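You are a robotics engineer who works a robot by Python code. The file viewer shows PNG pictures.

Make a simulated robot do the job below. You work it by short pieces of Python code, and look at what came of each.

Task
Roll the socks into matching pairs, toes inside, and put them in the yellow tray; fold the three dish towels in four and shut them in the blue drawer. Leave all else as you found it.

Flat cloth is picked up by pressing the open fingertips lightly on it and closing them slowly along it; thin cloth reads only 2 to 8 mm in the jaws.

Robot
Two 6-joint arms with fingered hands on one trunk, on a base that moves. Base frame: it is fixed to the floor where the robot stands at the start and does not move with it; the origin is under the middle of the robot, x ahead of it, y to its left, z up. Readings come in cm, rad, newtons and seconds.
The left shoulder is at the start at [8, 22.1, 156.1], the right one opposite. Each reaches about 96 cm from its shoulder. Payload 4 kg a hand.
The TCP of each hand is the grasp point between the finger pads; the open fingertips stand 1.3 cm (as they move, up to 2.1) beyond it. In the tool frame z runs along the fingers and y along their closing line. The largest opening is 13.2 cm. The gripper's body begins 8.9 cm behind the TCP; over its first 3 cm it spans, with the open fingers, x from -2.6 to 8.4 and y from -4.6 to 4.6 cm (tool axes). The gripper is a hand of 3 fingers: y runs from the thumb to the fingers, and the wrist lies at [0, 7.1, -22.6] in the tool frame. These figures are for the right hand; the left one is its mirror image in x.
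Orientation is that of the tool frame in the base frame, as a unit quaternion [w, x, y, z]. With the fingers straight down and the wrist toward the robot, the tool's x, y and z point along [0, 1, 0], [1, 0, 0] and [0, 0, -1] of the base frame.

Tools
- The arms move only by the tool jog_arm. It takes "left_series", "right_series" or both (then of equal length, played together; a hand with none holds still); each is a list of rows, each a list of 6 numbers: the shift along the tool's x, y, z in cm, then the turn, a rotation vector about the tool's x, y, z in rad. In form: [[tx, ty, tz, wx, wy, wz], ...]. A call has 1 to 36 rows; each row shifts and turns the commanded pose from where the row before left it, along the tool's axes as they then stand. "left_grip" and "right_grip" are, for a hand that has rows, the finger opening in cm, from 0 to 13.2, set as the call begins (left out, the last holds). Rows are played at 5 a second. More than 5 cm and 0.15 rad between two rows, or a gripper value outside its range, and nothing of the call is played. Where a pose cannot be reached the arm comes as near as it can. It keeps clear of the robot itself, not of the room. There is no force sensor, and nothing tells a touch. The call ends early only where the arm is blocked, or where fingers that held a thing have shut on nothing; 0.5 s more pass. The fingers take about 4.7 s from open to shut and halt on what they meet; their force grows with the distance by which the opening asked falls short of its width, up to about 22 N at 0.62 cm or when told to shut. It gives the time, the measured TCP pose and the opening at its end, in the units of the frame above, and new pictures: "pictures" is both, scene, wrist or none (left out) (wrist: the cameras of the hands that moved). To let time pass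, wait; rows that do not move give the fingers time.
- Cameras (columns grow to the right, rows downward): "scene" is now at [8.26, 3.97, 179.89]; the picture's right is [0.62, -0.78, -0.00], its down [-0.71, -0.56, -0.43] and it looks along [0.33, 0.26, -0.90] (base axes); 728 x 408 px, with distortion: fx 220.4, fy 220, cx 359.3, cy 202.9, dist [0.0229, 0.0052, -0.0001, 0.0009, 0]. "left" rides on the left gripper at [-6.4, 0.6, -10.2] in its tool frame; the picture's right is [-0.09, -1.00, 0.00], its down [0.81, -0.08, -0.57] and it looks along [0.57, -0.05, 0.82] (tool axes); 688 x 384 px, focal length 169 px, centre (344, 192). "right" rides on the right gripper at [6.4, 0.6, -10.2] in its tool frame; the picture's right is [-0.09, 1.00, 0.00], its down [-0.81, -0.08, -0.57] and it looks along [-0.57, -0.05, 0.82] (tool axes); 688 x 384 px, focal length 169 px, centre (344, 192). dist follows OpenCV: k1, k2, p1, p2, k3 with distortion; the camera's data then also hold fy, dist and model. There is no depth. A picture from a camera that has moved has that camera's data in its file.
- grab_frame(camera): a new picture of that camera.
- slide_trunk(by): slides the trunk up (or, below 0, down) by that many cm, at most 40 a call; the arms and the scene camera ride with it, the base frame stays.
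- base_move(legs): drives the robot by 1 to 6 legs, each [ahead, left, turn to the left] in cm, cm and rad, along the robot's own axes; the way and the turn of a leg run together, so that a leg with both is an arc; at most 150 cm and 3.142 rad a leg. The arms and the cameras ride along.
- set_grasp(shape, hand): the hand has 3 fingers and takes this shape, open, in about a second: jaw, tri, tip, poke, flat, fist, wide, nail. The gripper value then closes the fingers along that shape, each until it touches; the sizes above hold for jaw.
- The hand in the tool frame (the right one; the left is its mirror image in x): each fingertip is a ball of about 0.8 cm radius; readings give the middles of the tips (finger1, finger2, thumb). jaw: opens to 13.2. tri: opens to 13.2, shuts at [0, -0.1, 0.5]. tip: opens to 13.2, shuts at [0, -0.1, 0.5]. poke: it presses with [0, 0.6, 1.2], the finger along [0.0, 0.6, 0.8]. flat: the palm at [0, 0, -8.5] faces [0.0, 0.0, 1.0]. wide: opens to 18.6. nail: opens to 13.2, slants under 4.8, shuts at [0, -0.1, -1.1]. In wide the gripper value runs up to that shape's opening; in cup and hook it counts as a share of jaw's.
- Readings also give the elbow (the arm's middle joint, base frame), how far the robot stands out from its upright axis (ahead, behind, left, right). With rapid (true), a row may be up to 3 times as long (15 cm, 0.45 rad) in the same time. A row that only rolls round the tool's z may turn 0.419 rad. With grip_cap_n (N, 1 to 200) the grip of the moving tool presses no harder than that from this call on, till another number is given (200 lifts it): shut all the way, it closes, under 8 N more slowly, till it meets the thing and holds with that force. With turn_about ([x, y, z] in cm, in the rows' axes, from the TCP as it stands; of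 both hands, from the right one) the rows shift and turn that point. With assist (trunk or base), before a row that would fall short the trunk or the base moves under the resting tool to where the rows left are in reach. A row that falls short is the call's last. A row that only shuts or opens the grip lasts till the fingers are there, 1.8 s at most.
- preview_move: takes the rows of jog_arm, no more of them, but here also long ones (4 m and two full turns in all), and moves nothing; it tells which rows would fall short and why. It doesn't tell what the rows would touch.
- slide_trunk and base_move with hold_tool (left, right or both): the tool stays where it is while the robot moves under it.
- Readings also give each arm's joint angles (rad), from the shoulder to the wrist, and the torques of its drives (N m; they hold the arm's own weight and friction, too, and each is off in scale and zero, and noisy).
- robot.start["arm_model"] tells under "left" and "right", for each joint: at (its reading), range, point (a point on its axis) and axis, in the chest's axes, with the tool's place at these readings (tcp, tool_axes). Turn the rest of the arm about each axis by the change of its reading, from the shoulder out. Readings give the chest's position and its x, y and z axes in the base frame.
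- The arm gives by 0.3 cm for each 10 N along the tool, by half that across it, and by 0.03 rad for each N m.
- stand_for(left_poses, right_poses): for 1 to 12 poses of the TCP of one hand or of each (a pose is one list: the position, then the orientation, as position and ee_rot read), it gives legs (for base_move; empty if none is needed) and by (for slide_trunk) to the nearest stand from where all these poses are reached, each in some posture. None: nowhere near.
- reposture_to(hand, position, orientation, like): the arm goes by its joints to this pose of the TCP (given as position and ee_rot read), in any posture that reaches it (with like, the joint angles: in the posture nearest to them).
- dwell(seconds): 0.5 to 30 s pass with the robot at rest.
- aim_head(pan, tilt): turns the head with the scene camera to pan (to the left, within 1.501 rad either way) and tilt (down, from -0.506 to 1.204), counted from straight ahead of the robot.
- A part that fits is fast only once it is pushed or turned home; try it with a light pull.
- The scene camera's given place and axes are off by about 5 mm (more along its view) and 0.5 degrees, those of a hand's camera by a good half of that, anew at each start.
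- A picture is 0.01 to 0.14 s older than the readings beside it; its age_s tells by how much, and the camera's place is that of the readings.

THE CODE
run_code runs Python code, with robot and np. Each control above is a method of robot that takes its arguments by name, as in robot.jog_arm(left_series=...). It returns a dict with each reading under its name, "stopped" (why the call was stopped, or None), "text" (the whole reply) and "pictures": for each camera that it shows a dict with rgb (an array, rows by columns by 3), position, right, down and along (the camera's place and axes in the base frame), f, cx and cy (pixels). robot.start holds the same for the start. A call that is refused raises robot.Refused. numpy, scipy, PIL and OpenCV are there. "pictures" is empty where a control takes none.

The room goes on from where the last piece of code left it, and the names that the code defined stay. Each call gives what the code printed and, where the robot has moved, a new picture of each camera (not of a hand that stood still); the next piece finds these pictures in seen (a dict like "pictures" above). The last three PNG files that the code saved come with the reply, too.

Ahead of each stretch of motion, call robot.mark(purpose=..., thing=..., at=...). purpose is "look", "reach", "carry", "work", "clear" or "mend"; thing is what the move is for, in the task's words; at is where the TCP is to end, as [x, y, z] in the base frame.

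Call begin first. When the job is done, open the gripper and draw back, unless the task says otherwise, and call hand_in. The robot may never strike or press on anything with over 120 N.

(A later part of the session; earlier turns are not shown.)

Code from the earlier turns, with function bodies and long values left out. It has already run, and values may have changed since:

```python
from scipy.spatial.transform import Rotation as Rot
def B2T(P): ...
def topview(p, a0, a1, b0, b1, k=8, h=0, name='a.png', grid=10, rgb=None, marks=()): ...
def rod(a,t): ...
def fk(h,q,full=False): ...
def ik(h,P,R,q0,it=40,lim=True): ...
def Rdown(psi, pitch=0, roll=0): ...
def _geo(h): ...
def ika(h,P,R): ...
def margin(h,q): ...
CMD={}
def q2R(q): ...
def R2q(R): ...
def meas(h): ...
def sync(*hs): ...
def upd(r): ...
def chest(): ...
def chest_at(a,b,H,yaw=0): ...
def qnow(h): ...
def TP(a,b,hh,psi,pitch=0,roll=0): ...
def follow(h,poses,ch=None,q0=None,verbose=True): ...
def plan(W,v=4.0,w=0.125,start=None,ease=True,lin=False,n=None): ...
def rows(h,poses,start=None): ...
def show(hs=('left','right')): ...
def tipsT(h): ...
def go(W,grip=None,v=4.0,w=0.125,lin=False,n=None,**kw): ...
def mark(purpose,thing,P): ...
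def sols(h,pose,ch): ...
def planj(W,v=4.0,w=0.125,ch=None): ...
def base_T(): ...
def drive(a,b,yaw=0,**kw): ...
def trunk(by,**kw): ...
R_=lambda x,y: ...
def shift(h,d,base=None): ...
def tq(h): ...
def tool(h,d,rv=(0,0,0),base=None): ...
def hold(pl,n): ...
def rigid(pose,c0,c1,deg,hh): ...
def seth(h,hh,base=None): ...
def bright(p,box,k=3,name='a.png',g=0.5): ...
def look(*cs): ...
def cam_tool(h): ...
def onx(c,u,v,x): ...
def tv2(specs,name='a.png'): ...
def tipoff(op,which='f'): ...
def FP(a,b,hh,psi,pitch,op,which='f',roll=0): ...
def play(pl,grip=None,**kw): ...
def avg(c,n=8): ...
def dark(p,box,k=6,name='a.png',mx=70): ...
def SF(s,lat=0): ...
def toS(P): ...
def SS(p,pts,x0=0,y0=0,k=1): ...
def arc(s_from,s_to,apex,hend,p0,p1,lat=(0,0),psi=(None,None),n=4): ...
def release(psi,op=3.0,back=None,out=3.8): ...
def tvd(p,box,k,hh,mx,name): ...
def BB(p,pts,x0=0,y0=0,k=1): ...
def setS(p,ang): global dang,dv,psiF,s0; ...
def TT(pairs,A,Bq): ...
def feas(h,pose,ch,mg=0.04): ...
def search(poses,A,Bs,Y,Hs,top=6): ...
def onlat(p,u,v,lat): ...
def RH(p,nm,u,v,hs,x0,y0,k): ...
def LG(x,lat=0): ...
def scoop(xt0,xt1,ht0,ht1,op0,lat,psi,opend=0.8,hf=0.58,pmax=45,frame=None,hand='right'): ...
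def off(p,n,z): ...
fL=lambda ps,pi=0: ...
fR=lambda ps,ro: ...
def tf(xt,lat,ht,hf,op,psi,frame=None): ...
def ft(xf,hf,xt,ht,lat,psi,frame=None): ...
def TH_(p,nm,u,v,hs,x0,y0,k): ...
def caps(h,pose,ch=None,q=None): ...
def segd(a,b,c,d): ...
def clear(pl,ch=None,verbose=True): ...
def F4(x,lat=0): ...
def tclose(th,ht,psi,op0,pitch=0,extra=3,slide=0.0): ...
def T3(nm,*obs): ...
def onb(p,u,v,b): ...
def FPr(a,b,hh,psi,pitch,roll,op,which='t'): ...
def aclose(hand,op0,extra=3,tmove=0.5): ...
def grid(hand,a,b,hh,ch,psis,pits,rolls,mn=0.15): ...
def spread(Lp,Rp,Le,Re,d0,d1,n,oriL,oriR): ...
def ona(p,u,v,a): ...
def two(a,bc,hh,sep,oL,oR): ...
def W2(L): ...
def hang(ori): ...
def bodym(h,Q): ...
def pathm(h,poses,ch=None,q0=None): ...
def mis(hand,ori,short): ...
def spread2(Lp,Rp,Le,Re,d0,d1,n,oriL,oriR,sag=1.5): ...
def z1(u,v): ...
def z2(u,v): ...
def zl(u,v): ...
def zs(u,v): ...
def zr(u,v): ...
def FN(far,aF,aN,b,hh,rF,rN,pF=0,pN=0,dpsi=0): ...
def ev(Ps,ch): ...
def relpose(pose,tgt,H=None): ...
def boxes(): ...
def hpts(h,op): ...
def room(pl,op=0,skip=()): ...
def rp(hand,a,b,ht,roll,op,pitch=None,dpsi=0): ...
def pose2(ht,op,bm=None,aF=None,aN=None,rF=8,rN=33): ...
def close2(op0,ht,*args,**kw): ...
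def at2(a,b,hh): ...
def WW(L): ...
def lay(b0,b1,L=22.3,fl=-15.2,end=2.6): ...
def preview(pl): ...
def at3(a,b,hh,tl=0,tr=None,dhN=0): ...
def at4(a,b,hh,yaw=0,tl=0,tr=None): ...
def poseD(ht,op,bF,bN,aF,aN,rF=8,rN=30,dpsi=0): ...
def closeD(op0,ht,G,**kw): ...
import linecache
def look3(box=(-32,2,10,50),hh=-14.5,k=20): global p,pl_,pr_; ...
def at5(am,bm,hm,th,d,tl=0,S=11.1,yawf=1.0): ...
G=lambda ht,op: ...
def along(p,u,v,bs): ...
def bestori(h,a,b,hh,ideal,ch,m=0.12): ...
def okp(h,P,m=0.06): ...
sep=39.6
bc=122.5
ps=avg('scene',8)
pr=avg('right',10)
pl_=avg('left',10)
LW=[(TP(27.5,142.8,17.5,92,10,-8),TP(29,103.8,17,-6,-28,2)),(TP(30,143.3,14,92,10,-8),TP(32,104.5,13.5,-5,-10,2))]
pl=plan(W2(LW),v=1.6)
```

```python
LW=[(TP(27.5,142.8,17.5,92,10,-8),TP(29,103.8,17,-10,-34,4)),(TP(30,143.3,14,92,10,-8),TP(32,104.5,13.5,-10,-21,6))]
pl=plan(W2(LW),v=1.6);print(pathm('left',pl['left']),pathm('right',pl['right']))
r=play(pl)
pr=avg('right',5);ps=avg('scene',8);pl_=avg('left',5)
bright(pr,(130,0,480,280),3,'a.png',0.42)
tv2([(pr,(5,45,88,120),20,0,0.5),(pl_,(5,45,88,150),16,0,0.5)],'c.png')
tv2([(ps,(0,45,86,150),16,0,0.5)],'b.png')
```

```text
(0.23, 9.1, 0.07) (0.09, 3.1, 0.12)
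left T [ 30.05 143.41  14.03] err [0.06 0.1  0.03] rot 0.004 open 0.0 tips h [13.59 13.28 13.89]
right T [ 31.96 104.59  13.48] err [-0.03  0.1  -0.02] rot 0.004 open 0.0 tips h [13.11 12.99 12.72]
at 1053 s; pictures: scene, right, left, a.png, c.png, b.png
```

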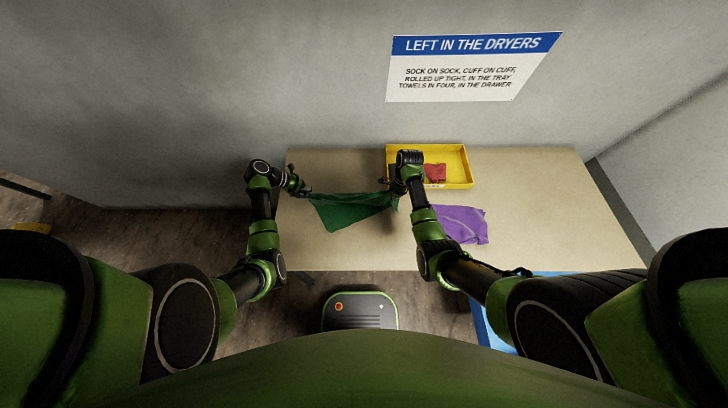

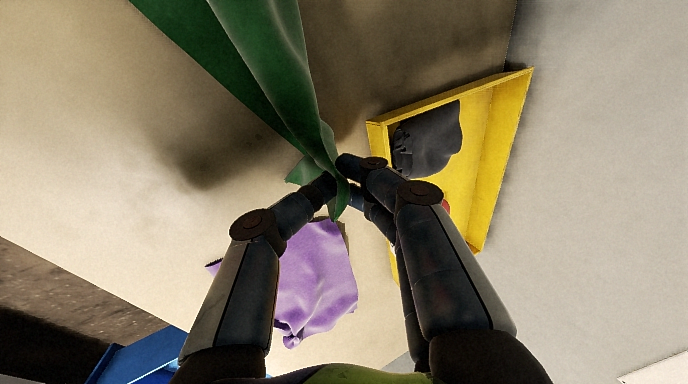

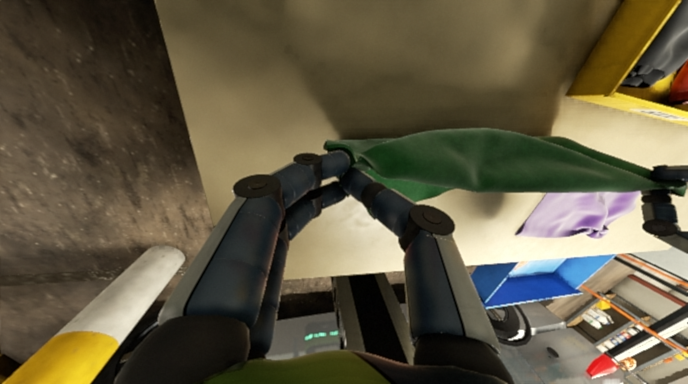

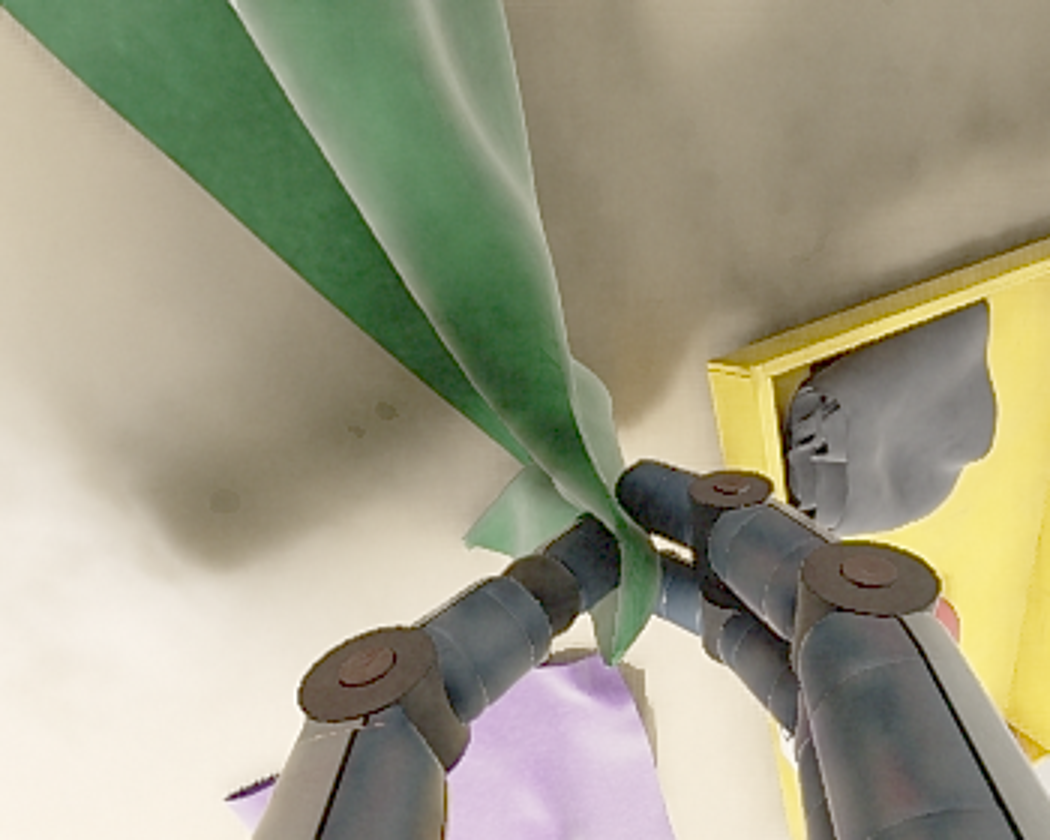

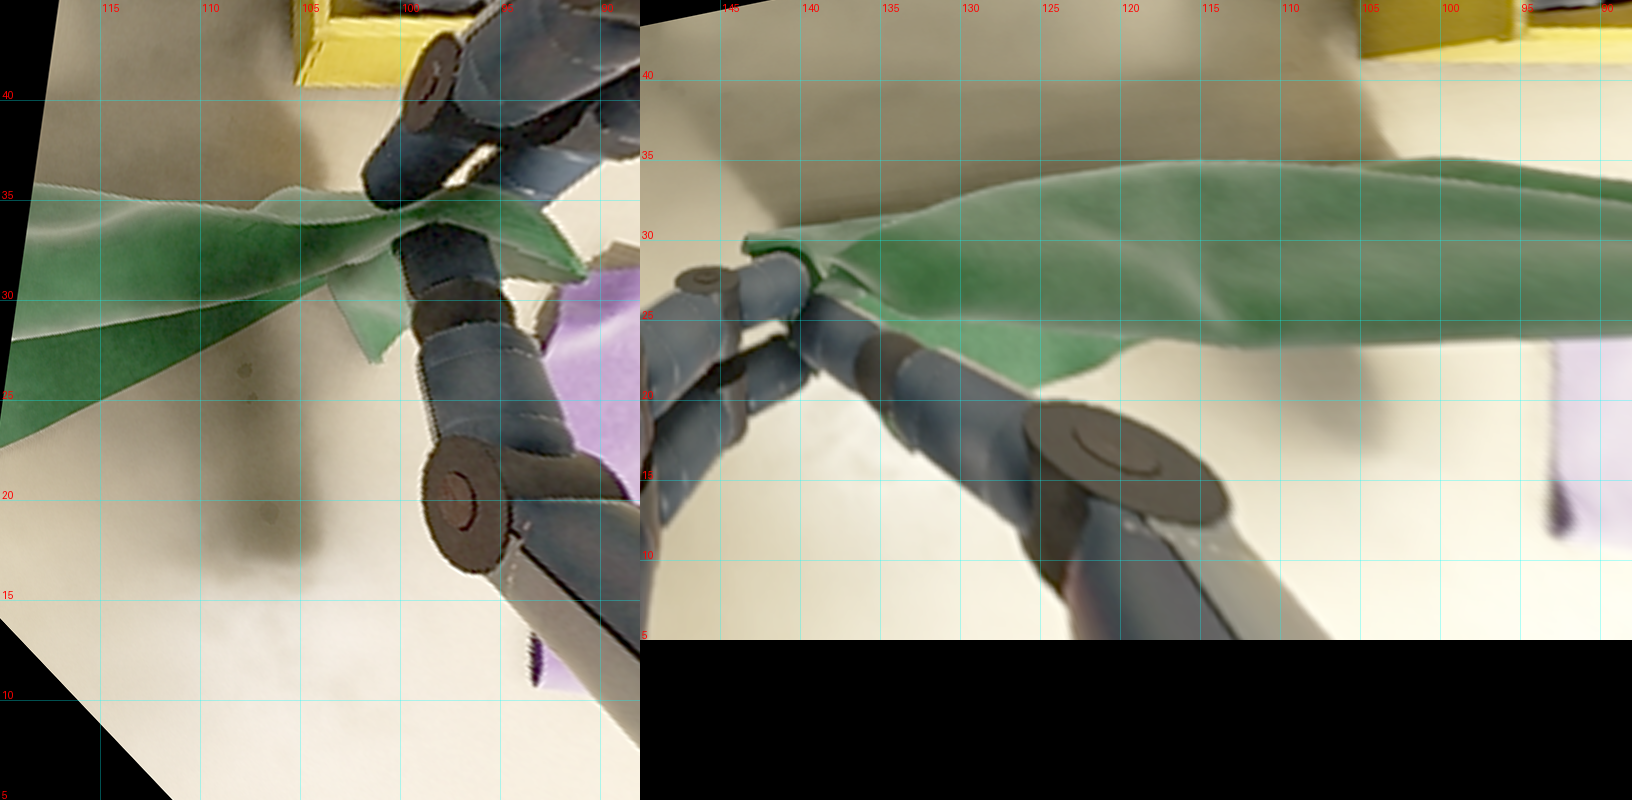

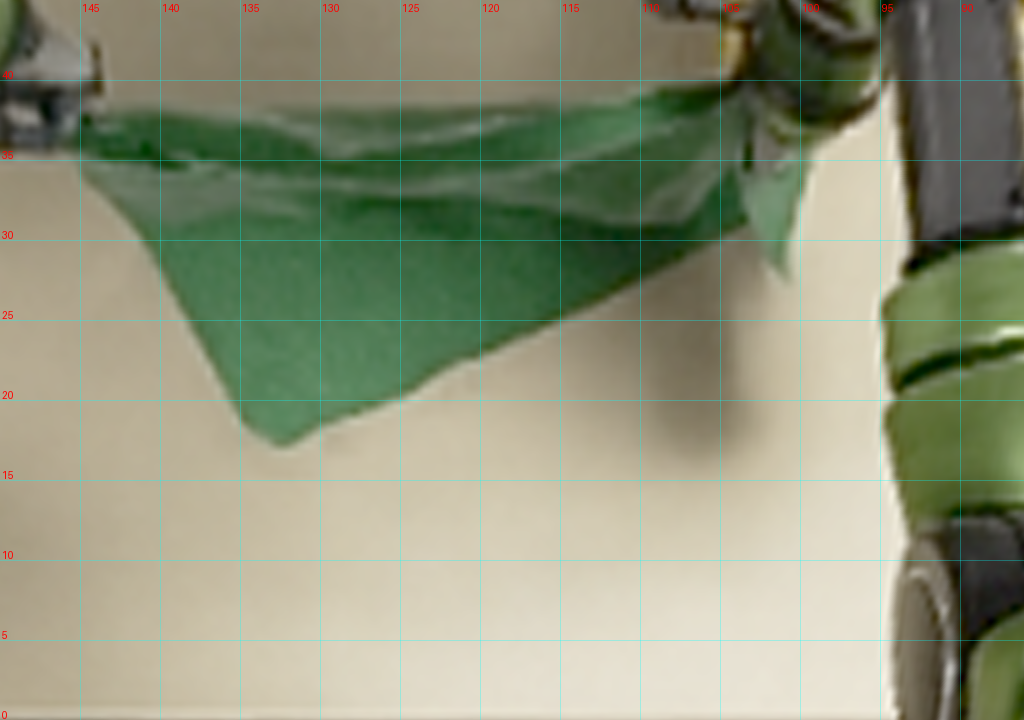

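```python
ch=chest()
for psi in (-165,-150,-135,-120,-105):
    print(psi,[(ro,round(feas('right',TP(20,133,0.8,psi,0,ro),ch),2),round(feas('right',TP(20,133,9,psi,0,ro),ch),2)) for ro in (0,10,20,30)])
Rend=TP(19.5,132,9,-145,0,12)
for Lend in [TP(35,147,12,92,12,-8),TP(36,146,12,70,12,-8)]:
    pl=plan({'left':[CMD['left'],TP(33,145,13,85,11,-8),Lend],'right':[TP(30,104,18,-20,-25,12),TP(22,116,17,-85,0,25),Rend]},v=3,w=0.14)
    print(pathm('left',pl['left']),pathm('right',pl['right']),len(pl['left']));clear(pl)
```

```text
-165 [(0, np.float64(-1.07), np.float64(-0.86)), (10, np.float64(-1.2), np.float64(-0.92)), (20, -9, np.float64(-0.97)), (30, -9, np.float64(-1.05))]
-150 [(0, np.float64(-0.61), np.float64(-0.49)), (10, np.float64(-0.83), np.float64(-0.6)), (20, np.float64(-1.04), np.float64(-0.69)), (30, -9, np.float64(-0.79))]
-135 [(0, np.float64(-0.05), np.float64(-0.07)), (10, np.float64(-0.34), np.float64(-0.21)), (20, np.float64(-0.63), np.float64(-0.35)), (30, np.float64(-0.93), np.float64(-0.5))]
-120 [(0, np.float64(0.32), np.float64(0.33)), (10, np.float64(0.24), np.float64(0.22)), (20, np.float64(-0.08), np.float64(0.07)), (30, np.float64(-0.48), np.float64(-0.12))]
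-105 [(0, np.float64(0.36), np.float64(0.69)), (10, np.float64(0.32), np.float64(0.59)), (20, np.float64(0.19), np.float64(0.47)), (30, np.float64(0.07), np.float64(0.35))]
(0.31, 14.2, 0.04) (-0.48, 3.0, 0.27) 19
clearance (np.float64(10.1), 18, 'fore', 'wrist')
(0.26, 14.2, 0.11) (-0.48, 3.0, 0.27) 19
clearance (np.float64(12.4), 18, 'fore', 'wrist')
at 1053 s; pictures: none, as the robot has not moved
```

```python
Rend=TP(19.5,132,8.5,-120,0,6);Lend=TP(35,146,12,75,12,-8)
R0=CMD['right']
pl=plan({'left':[CMD['left'],CMD['left'],TP(33,145,13,85,11,-8),Lend],'right':[TP(31.8,104.4,14.2,-10,-21,6),TP(29,104,18,-25,-25,14),TP(22,116,16,-80,0,22),Rend]},v=[0.2,2.5,3,3],w=0.14)
print(pathm('left',pl['left']),pathm('right',pl['right']),len(pl['left']));clear(pl)
mark('mend','green dish towel',TP(19.5,132,0.8,-120,0,6))
r=play(pl,grip={'right':2.3})
pr=avg('right',6);ps=avg('scene',8)
bright(pr,(150,0,550,280),3,'a.png',0.45)
tv2([(pr,(10,32,120,144),36,0,0.5)],'c.png')
tv2([(ps,(0,45,86,150),16,0,0.5)],'b.png')
```

```text
(0.27, 14.2, 0.07) (0.07, 2.9, 0.22) 20
clearance (np.float64(13.0), 19, 'fore', 'wrist')
left T [ 35.   146.16  11.94] err [ 0.02  0.16 -0.06] rot 0.004 open 0.0 tips h [11.48 11.18 11.83]
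right T [ 19.51 132.19   8.54] err [0.03 0.19 0.04] rot 0.002 open 2.37 tips h [8.21 7.97 8.18]
at 1058 s; pictures: scene, right, left, a.png, c.png, b.png
```

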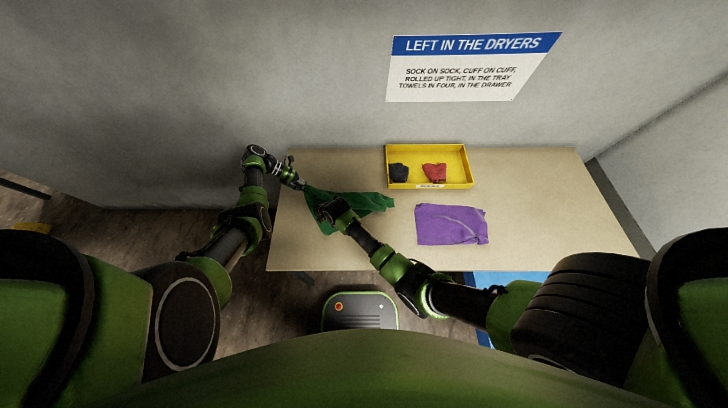

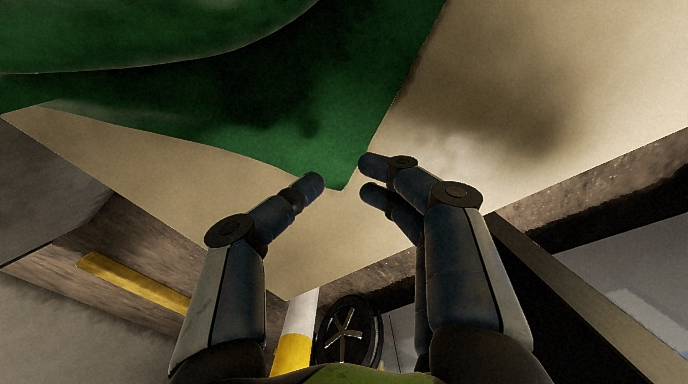

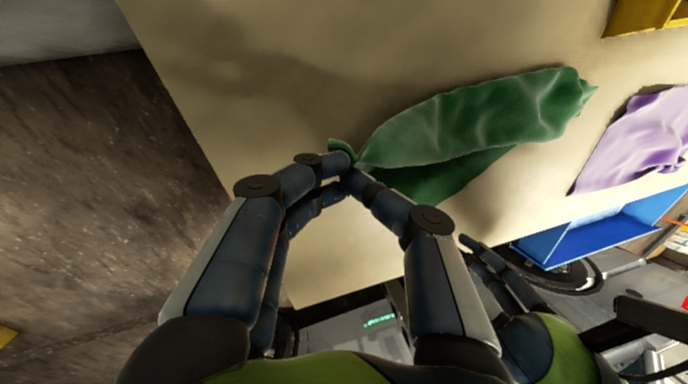

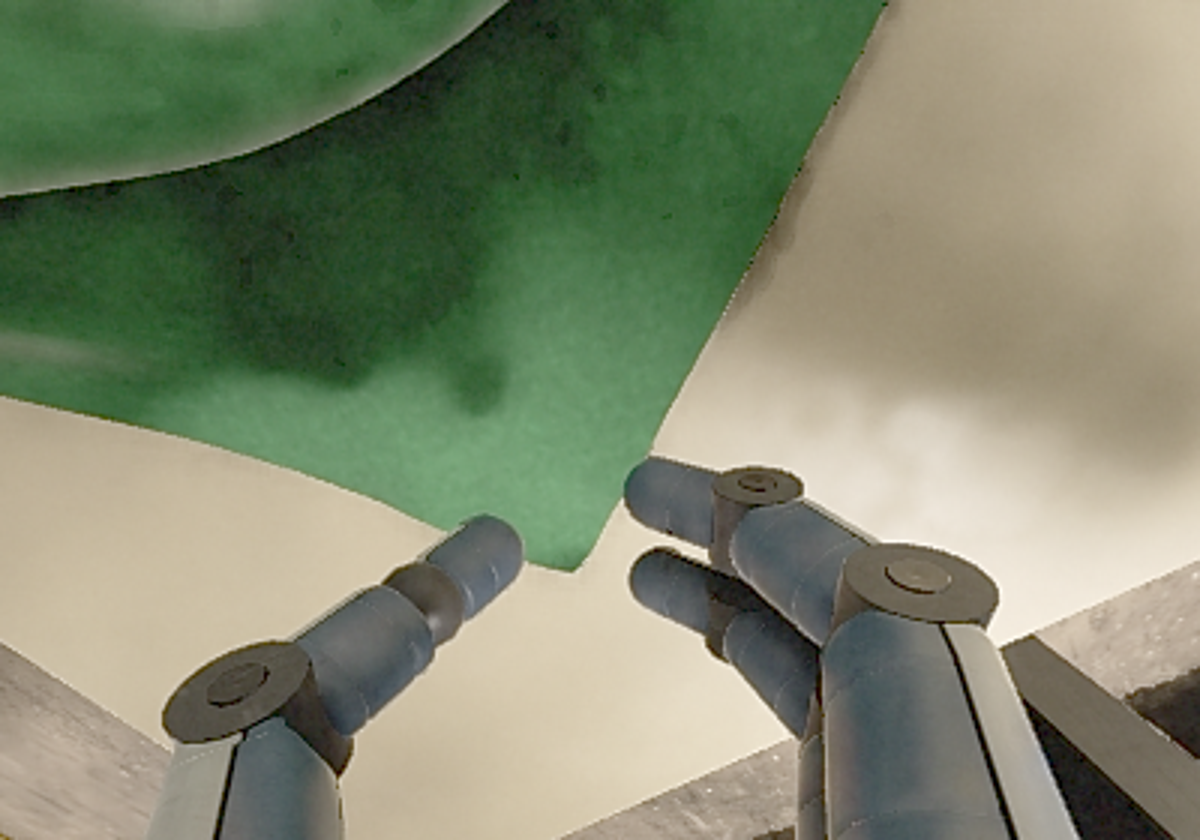

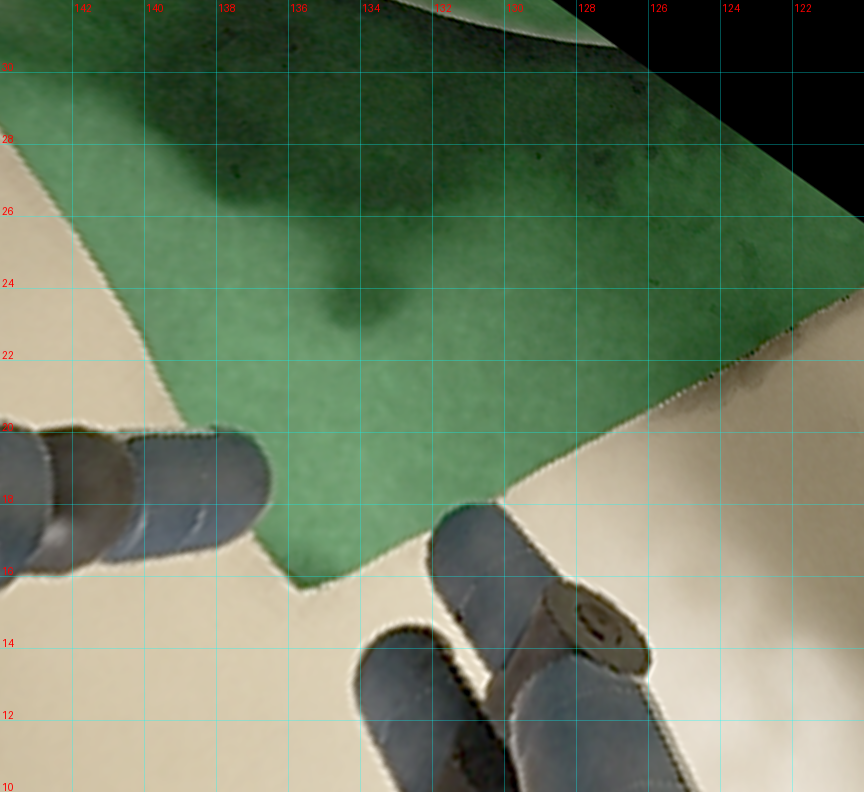

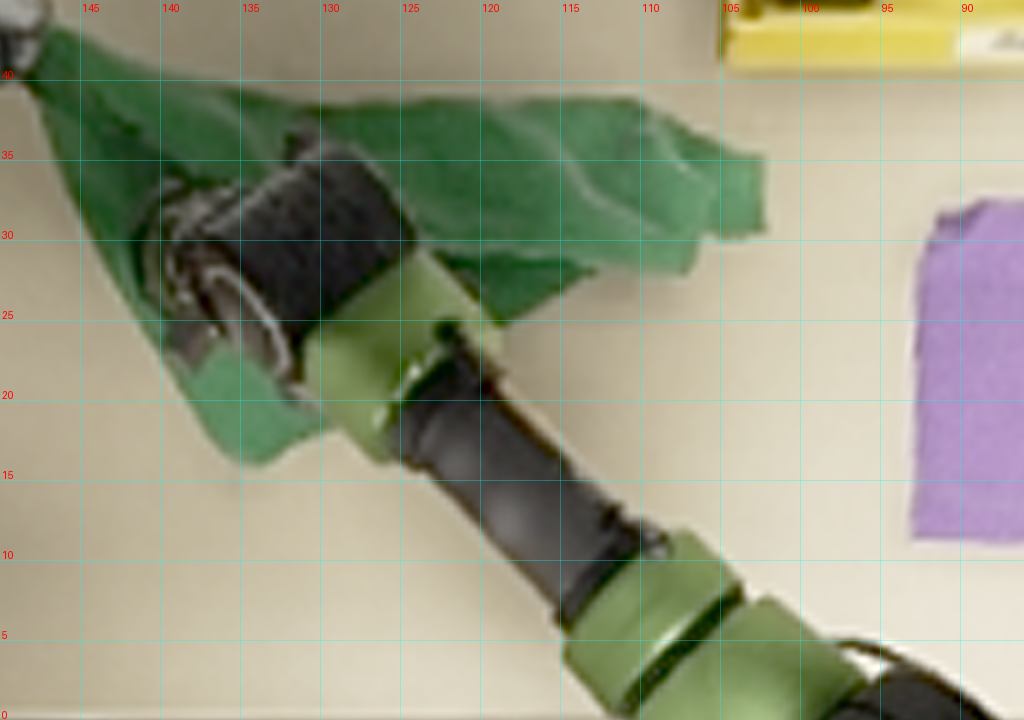

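```python
G=lambda ht,op: rp('right',18.5,135.35,ht,3,op,dpsi=-33)
pl=plan({'right':[G(3,2.3),G(0.22,2.3)]},v=[2,0.8]);print(pathm('right',pl['right']));clear(pl)
r=play(pl);print(tipsT('right'))
S=[G(0.2,max(0,2.3-0.56*k)) for k in range(1,6)];S+=[S[-1]]*3
r=play({'right':S},grip={'right':0},grip_cap_n=14);print(tipsT('right'))
r=go({'right':[shift('right',[0.1,0,1.5]),shift('right',[0.6,-0.3,5])]},v=[0.6,1.4])
pr=avg('right',4);bright(pr,(150,0,550,280),3,'a.png',0.45)
ch=chest()
def bestL(a,b,hh,ideal,c,m=0.12):
    R0=TP(0,0,0,*ideal)[1];out=[]
    for psi in range(0,106,15):
        for pit in range(-60,41,20):
            for ro in range(-60,21,20):
                R=TP(0,0,0,psi,pit,ro)[1];out.append((np.degrees(np.linalg.norm(Rot.from_matrix(R0.T@R).as_rotvec())),psi,pit,ro))
    out.sort()
    for d,psi,pit,ro in out:
        f=feas('left',TP(a,b,hh,psi,pit,ro),c)
        if f>m: return round(d),psi,pit,ro,round(f,2)
for ba in (-27,-35):
    c=chest_at(ba,119,156.1,0)
    for a,hh in [(34,44),(30,36),(20,27),(9,19),(20,17),(28,10),(32,3)]:
        print(ba,a,hh,bestL(a,136,hh,(0,0,0),c),round(feas('left',TP(a,136,hh,92,10,-20),c),2),bestori('right',a,109,hh,(-90,0,0),c))
```

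```text
(0.18, 10.0, 0.1)
clearance (np.float64(12.1), 7, 'body', 'wrist')
right T [ 18.51 135.58   1.03] err [0.09 0.24 0.3 ] rot 0.003 open 2.34 tips h [0.65 0.54 0.63]
[[ 18.43 133.18   0.65]
 [ 16.48 134.49   0.54]
 [ 19.59 137.25   0.63]]
right T [ 18.55 135.63   1.09] err [0.14 0.29 0.38] rot 0.005 open 0.0 tips h [0.59 0.42 0.64]
[[ 19.59 134.95   0.59]
 [ 17.18 135.7    0.42]
 [ 18.78 135.98   0.64]]
right T [ 19.01 135.17   5.67] err [-0.02  0.15 -0.04] rot 0.003 open 0.0 tips h [5.14 4.99 5.27]
-27 34 44 (70, 45, -60, -40, 0.17) 0.13 (28, -90, 20, 20, 0.29)
-27 30 36 (60, 0, -60, 0, 0.15) 0.23 (20, -90, 0, 20, 0.24)
-27 20 27 (56, 30, -40, -40, 0.19) 0.29 (0, -90, 0, 0, 0.14)
-27 9 19 (40, 0, -40, 0, 0.27) -0.04 (0, -90, 0, 0, 0.35)
-27 20 17 (40, 0, -40, 0, 0.25) 0.26 (0, -90, 0, 0, 0.36)
-27 28 10 (25, 15, -20, 0, 0.13) 0.67 (0, -90, 0, 0, 0.55)
-27 32 3 (20, 0, -20, 0, np.float64(0.35)) 0.51 (0, -90, 0, 0, np.float64(0.19))
-35 34 44 (68, 30, -60, -40, 0.18) 0.22 (20, -90, 0, 20, 0.21)
-35 30 36 (60, 0, -60, 0, 0.2) 0.3 (0, -90, 0, 0, 0.12)
-35 20 27 (56, 30, -40, -40, 0.2) 0.37 (0, -90, 0, 0, 0.18)
-35 9 19 (40, 0, -40, 0, 0.2) 0.21 (0, -90, 0, 0, 0.32)
-35 20 17 (40, 0, -40, 0, 0.25) 0.55 (0, -90, 0, 0, 0.39)
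-35 28 10 (20, 0, -20, 0, 0.24) 0.67 (0, -90, 0, 0, np.float64(0.34))
-35 32 3 (40, 0, -40, 0, np.float64(0.22)) -9 (40, -90, 0, 40, np.float64(0.26))
at 1066 s; pictures: scene, right, a.png
```

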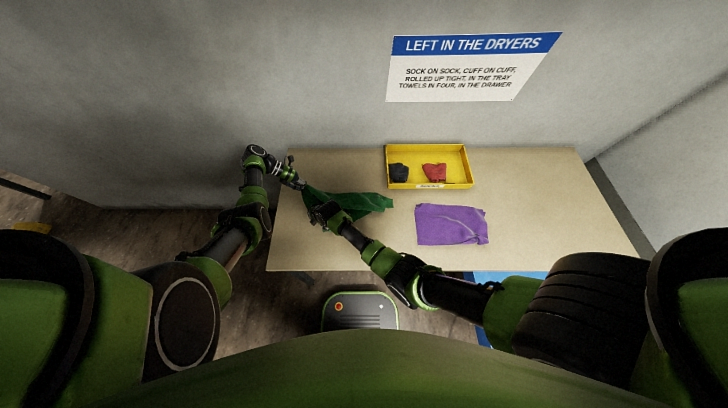

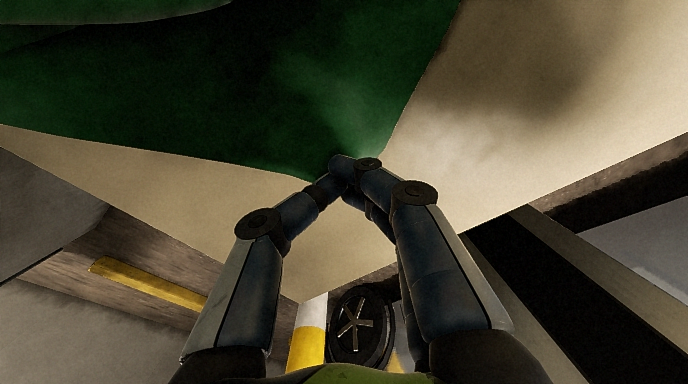

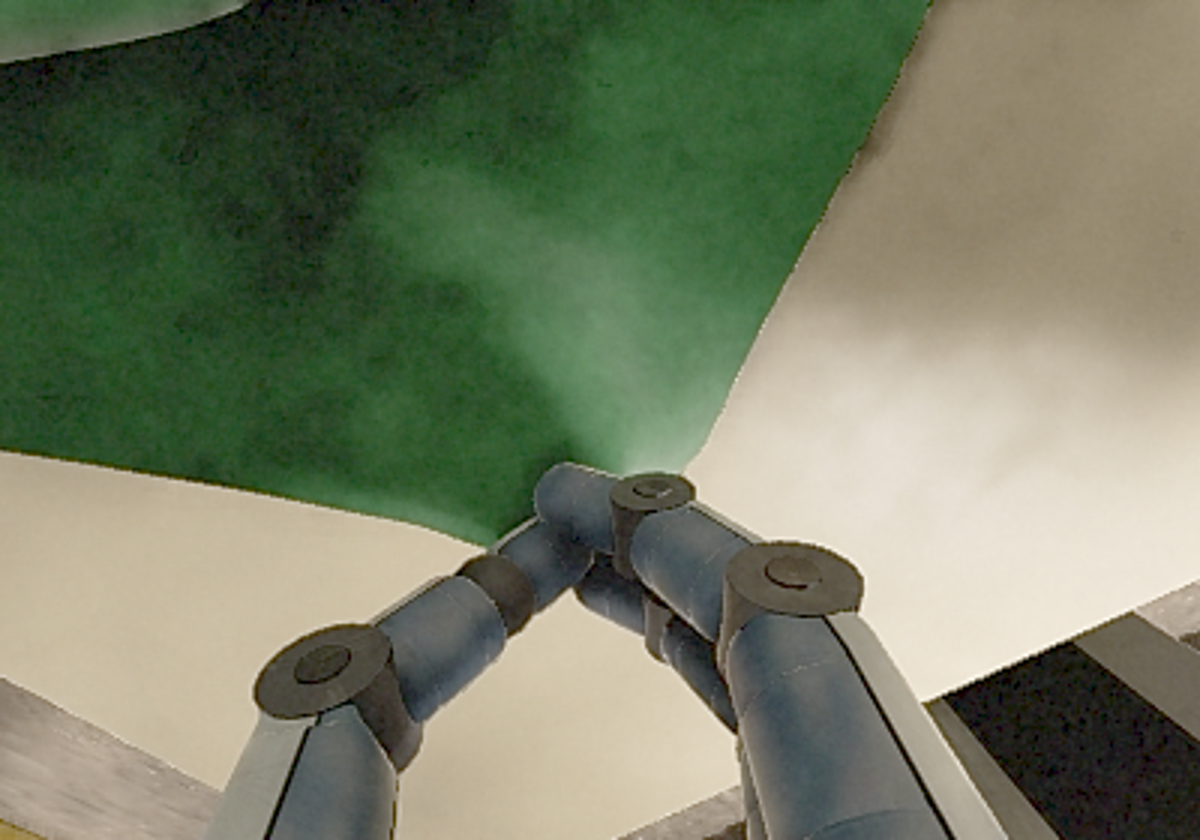

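```python
pr=avg('right',10);ps=avg('scene',10)
tv2([(pr,(10,30,124,144),40,0,0.45)],'c.png');tv2([(ps,(5,40,115,150),24,0,0.5)],'b.png')
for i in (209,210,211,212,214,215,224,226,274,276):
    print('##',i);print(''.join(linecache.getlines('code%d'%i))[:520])
```

```text
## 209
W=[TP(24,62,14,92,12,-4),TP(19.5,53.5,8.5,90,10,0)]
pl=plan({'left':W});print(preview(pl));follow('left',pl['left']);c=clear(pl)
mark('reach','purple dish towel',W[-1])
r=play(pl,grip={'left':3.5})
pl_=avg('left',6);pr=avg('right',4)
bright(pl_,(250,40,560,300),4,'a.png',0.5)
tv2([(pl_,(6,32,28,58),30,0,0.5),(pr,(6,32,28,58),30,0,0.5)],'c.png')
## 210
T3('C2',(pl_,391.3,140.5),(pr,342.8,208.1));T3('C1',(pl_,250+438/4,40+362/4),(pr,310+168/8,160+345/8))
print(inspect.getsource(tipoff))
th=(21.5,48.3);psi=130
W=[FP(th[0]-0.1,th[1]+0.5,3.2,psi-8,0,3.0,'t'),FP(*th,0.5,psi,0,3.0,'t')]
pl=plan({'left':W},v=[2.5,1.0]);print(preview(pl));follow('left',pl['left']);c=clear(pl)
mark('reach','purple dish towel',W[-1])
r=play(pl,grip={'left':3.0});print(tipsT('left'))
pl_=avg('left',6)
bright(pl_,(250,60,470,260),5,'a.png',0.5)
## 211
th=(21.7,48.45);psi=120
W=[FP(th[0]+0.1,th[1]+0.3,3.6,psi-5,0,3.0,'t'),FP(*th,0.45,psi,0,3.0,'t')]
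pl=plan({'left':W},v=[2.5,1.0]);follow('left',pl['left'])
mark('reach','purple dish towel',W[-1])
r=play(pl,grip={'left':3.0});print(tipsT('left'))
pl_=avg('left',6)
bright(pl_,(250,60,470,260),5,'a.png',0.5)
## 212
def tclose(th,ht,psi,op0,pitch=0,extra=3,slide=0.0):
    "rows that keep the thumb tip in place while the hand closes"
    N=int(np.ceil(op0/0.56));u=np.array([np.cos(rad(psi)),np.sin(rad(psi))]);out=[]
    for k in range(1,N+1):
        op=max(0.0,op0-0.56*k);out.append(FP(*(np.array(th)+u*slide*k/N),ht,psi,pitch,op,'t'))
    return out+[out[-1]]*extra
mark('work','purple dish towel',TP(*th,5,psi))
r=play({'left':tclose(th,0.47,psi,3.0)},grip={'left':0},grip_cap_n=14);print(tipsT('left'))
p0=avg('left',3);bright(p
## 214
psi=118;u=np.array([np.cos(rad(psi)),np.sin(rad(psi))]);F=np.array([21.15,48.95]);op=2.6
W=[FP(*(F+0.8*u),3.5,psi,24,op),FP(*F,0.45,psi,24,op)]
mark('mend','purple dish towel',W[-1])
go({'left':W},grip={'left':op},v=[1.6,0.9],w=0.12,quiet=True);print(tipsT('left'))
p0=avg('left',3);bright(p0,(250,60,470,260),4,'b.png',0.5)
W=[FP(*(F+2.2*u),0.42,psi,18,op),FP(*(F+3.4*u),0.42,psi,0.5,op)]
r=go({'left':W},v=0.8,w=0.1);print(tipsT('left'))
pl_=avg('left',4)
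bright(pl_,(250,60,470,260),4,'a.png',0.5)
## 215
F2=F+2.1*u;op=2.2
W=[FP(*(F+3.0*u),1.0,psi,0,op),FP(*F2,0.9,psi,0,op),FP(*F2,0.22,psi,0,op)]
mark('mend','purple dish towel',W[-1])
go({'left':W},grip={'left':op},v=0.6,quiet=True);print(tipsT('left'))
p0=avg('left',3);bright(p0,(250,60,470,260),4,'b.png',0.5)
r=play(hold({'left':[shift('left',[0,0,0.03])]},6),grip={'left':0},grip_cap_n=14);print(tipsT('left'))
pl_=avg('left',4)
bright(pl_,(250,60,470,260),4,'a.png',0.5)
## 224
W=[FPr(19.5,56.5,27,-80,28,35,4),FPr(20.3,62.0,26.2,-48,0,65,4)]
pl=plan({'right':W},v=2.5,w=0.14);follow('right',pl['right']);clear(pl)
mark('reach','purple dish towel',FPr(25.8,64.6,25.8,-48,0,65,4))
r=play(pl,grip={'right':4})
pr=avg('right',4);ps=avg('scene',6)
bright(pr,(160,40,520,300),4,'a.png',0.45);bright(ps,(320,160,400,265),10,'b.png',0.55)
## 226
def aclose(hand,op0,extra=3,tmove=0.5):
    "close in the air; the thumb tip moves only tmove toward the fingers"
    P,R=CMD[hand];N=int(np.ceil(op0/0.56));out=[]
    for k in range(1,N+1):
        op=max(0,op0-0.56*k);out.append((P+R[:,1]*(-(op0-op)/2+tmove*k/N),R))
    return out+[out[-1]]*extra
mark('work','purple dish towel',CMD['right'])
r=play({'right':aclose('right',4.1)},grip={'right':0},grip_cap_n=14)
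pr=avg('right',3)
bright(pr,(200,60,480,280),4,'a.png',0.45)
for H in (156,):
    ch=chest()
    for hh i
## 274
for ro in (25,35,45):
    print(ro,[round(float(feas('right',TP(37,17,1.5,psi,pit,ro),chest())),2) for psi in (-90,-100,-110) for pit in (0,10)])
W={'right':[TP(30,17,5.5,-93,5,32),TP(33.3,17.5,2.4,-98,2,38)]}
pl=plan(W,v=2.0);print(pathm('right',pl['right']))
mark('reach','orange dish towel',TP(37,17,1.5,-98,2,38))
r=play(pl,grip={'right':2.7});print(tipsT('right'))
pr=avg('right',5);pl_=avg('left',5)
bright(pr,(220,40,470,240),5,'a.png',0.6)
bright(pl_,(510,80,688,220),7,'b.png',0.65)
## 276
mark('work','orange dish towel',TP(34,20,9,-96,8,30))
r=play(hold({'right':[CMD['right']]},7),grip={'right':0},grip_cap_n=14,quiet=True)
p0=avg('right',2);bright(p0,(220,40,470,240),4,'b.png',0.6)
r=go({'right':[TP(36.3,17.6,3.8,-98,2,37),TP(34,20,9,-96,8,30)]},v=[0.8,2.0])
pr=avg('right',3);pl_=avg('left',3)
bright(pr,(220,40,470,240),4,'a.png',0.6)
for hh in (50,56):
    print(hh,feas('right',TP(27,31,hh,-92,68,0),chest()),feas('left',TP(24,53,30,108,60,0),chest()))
at 1066 s; pictures: c.png, b.png
```

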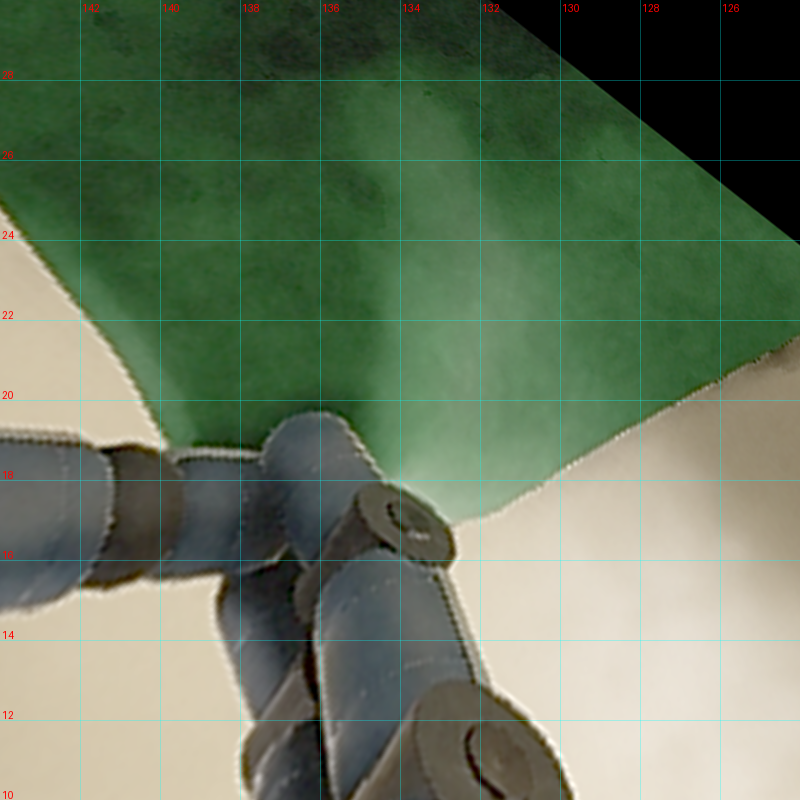

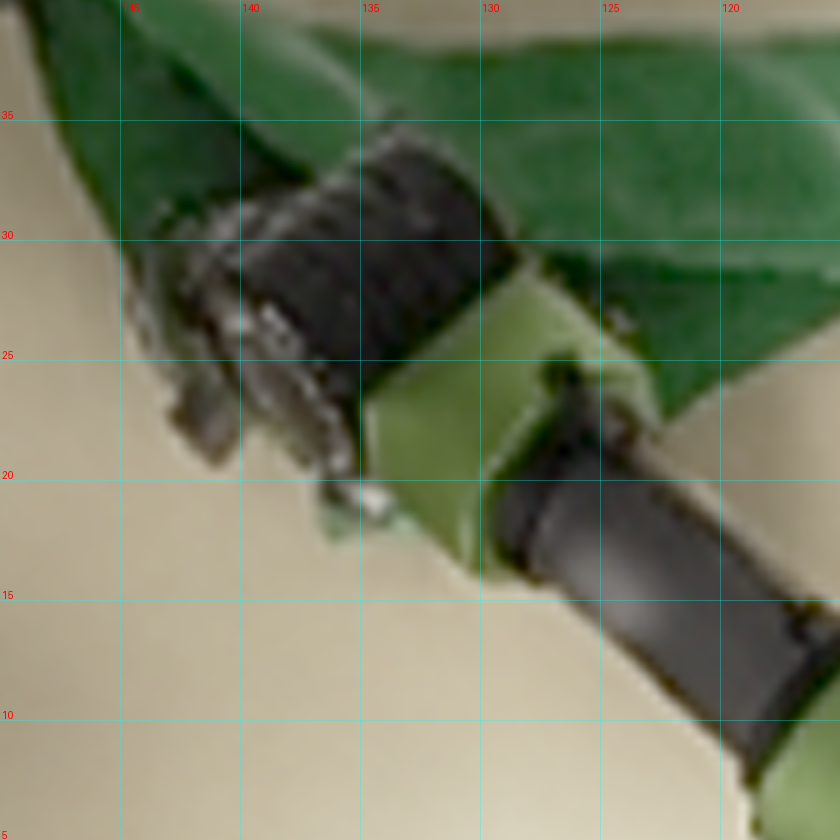

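```python
pr=avg('right',20);pl_=avg('left',10)
bright(pr,(270,120,420,240),8,'a.png',0.38);bright(pl_,(370,150,540,290),6,'b.png',0.45)
```

```text
at 1066 s; pictures: a.png, b.png
```

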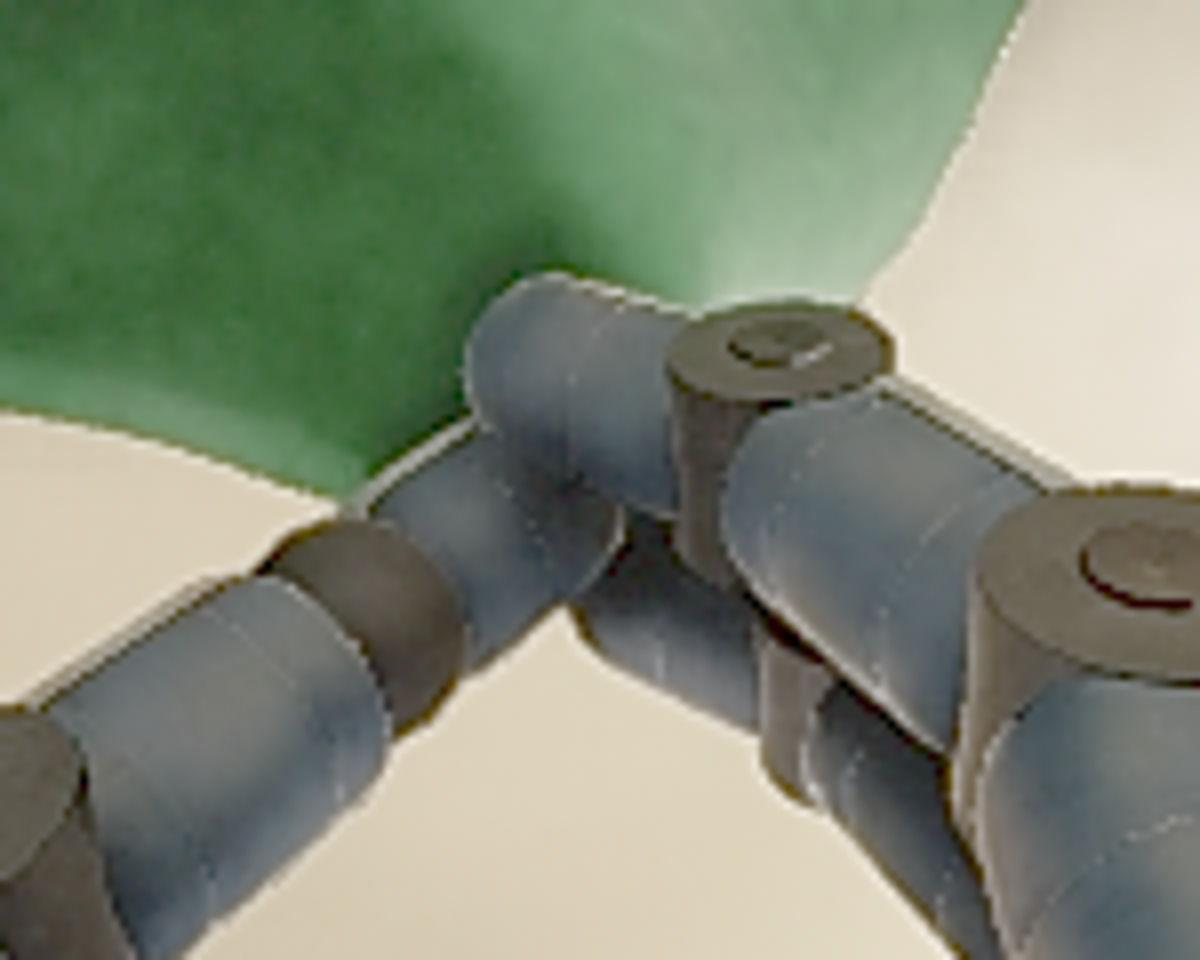

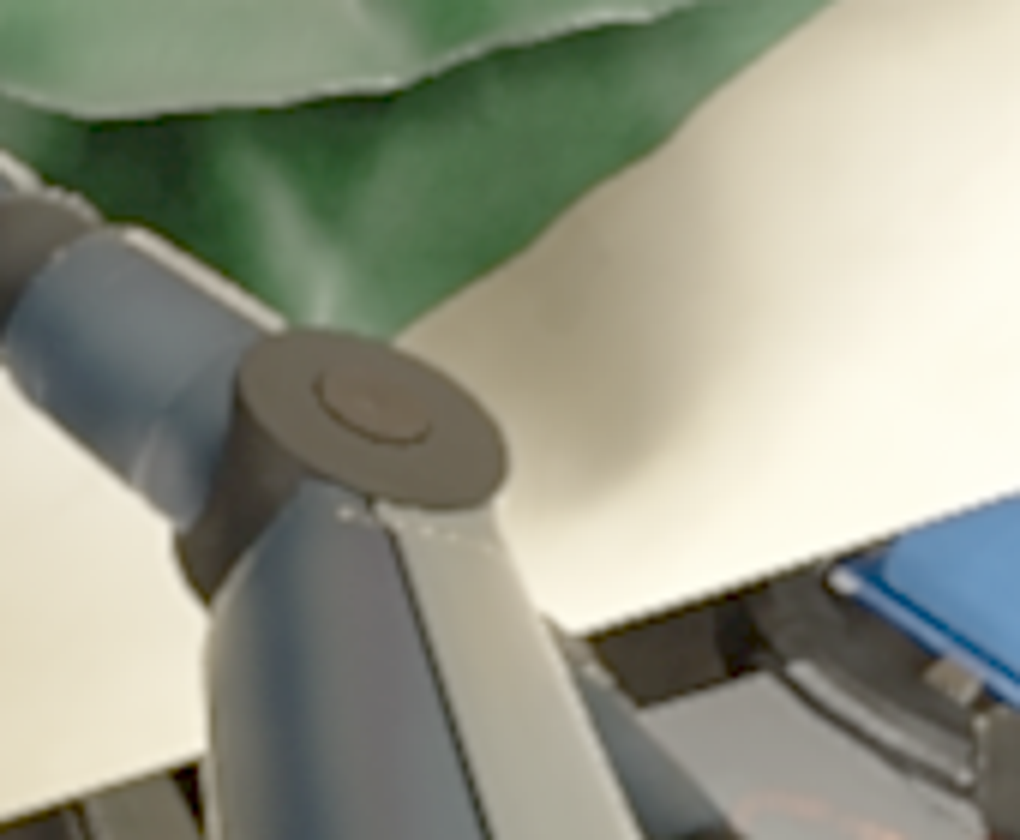

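```python
W={'left':[TP(34,144,17,76,12,-10),TP(33,141,24,80,12,-14)],'right':[TP(20.5,130,12,-116,3,6),TP(24,120,22,-105,6,10)]}
pl=plan(W,v=2.0);print(pathm('left',pl['left']),pathm('right',pl['right']));clear(pl)
mark('mend','green dish towel',TP(32,110,44,-90,15,20))
r=play(pl)
pr=avg('right',3);ps=avg('scene',5)
bright(pr,(150,0,550,280),3,'a.png',0.45);bright(ps,(285,150,435,260),8,'b.png',0.5)
```

```text
(0.14, 17.2, 0.11) (0.21, 7.1, 0.09)
clearance (np.float64(12.0), 1, 'fore', 'wrist')
left T [ 33.02 141.11  23.92] err [ 0.03  0.1  -0.08] rot 0.003 open 0.0 tips h [23.6  23.05 23.81]
right T [ 24.04 120.1   22.04] err [0.05 0.09 0.04] rot 0.007 open 0.0 tips h [21.66 21.16 21.69]
at 1069 s; pictures: scene, right, left, a.png, b.png
```

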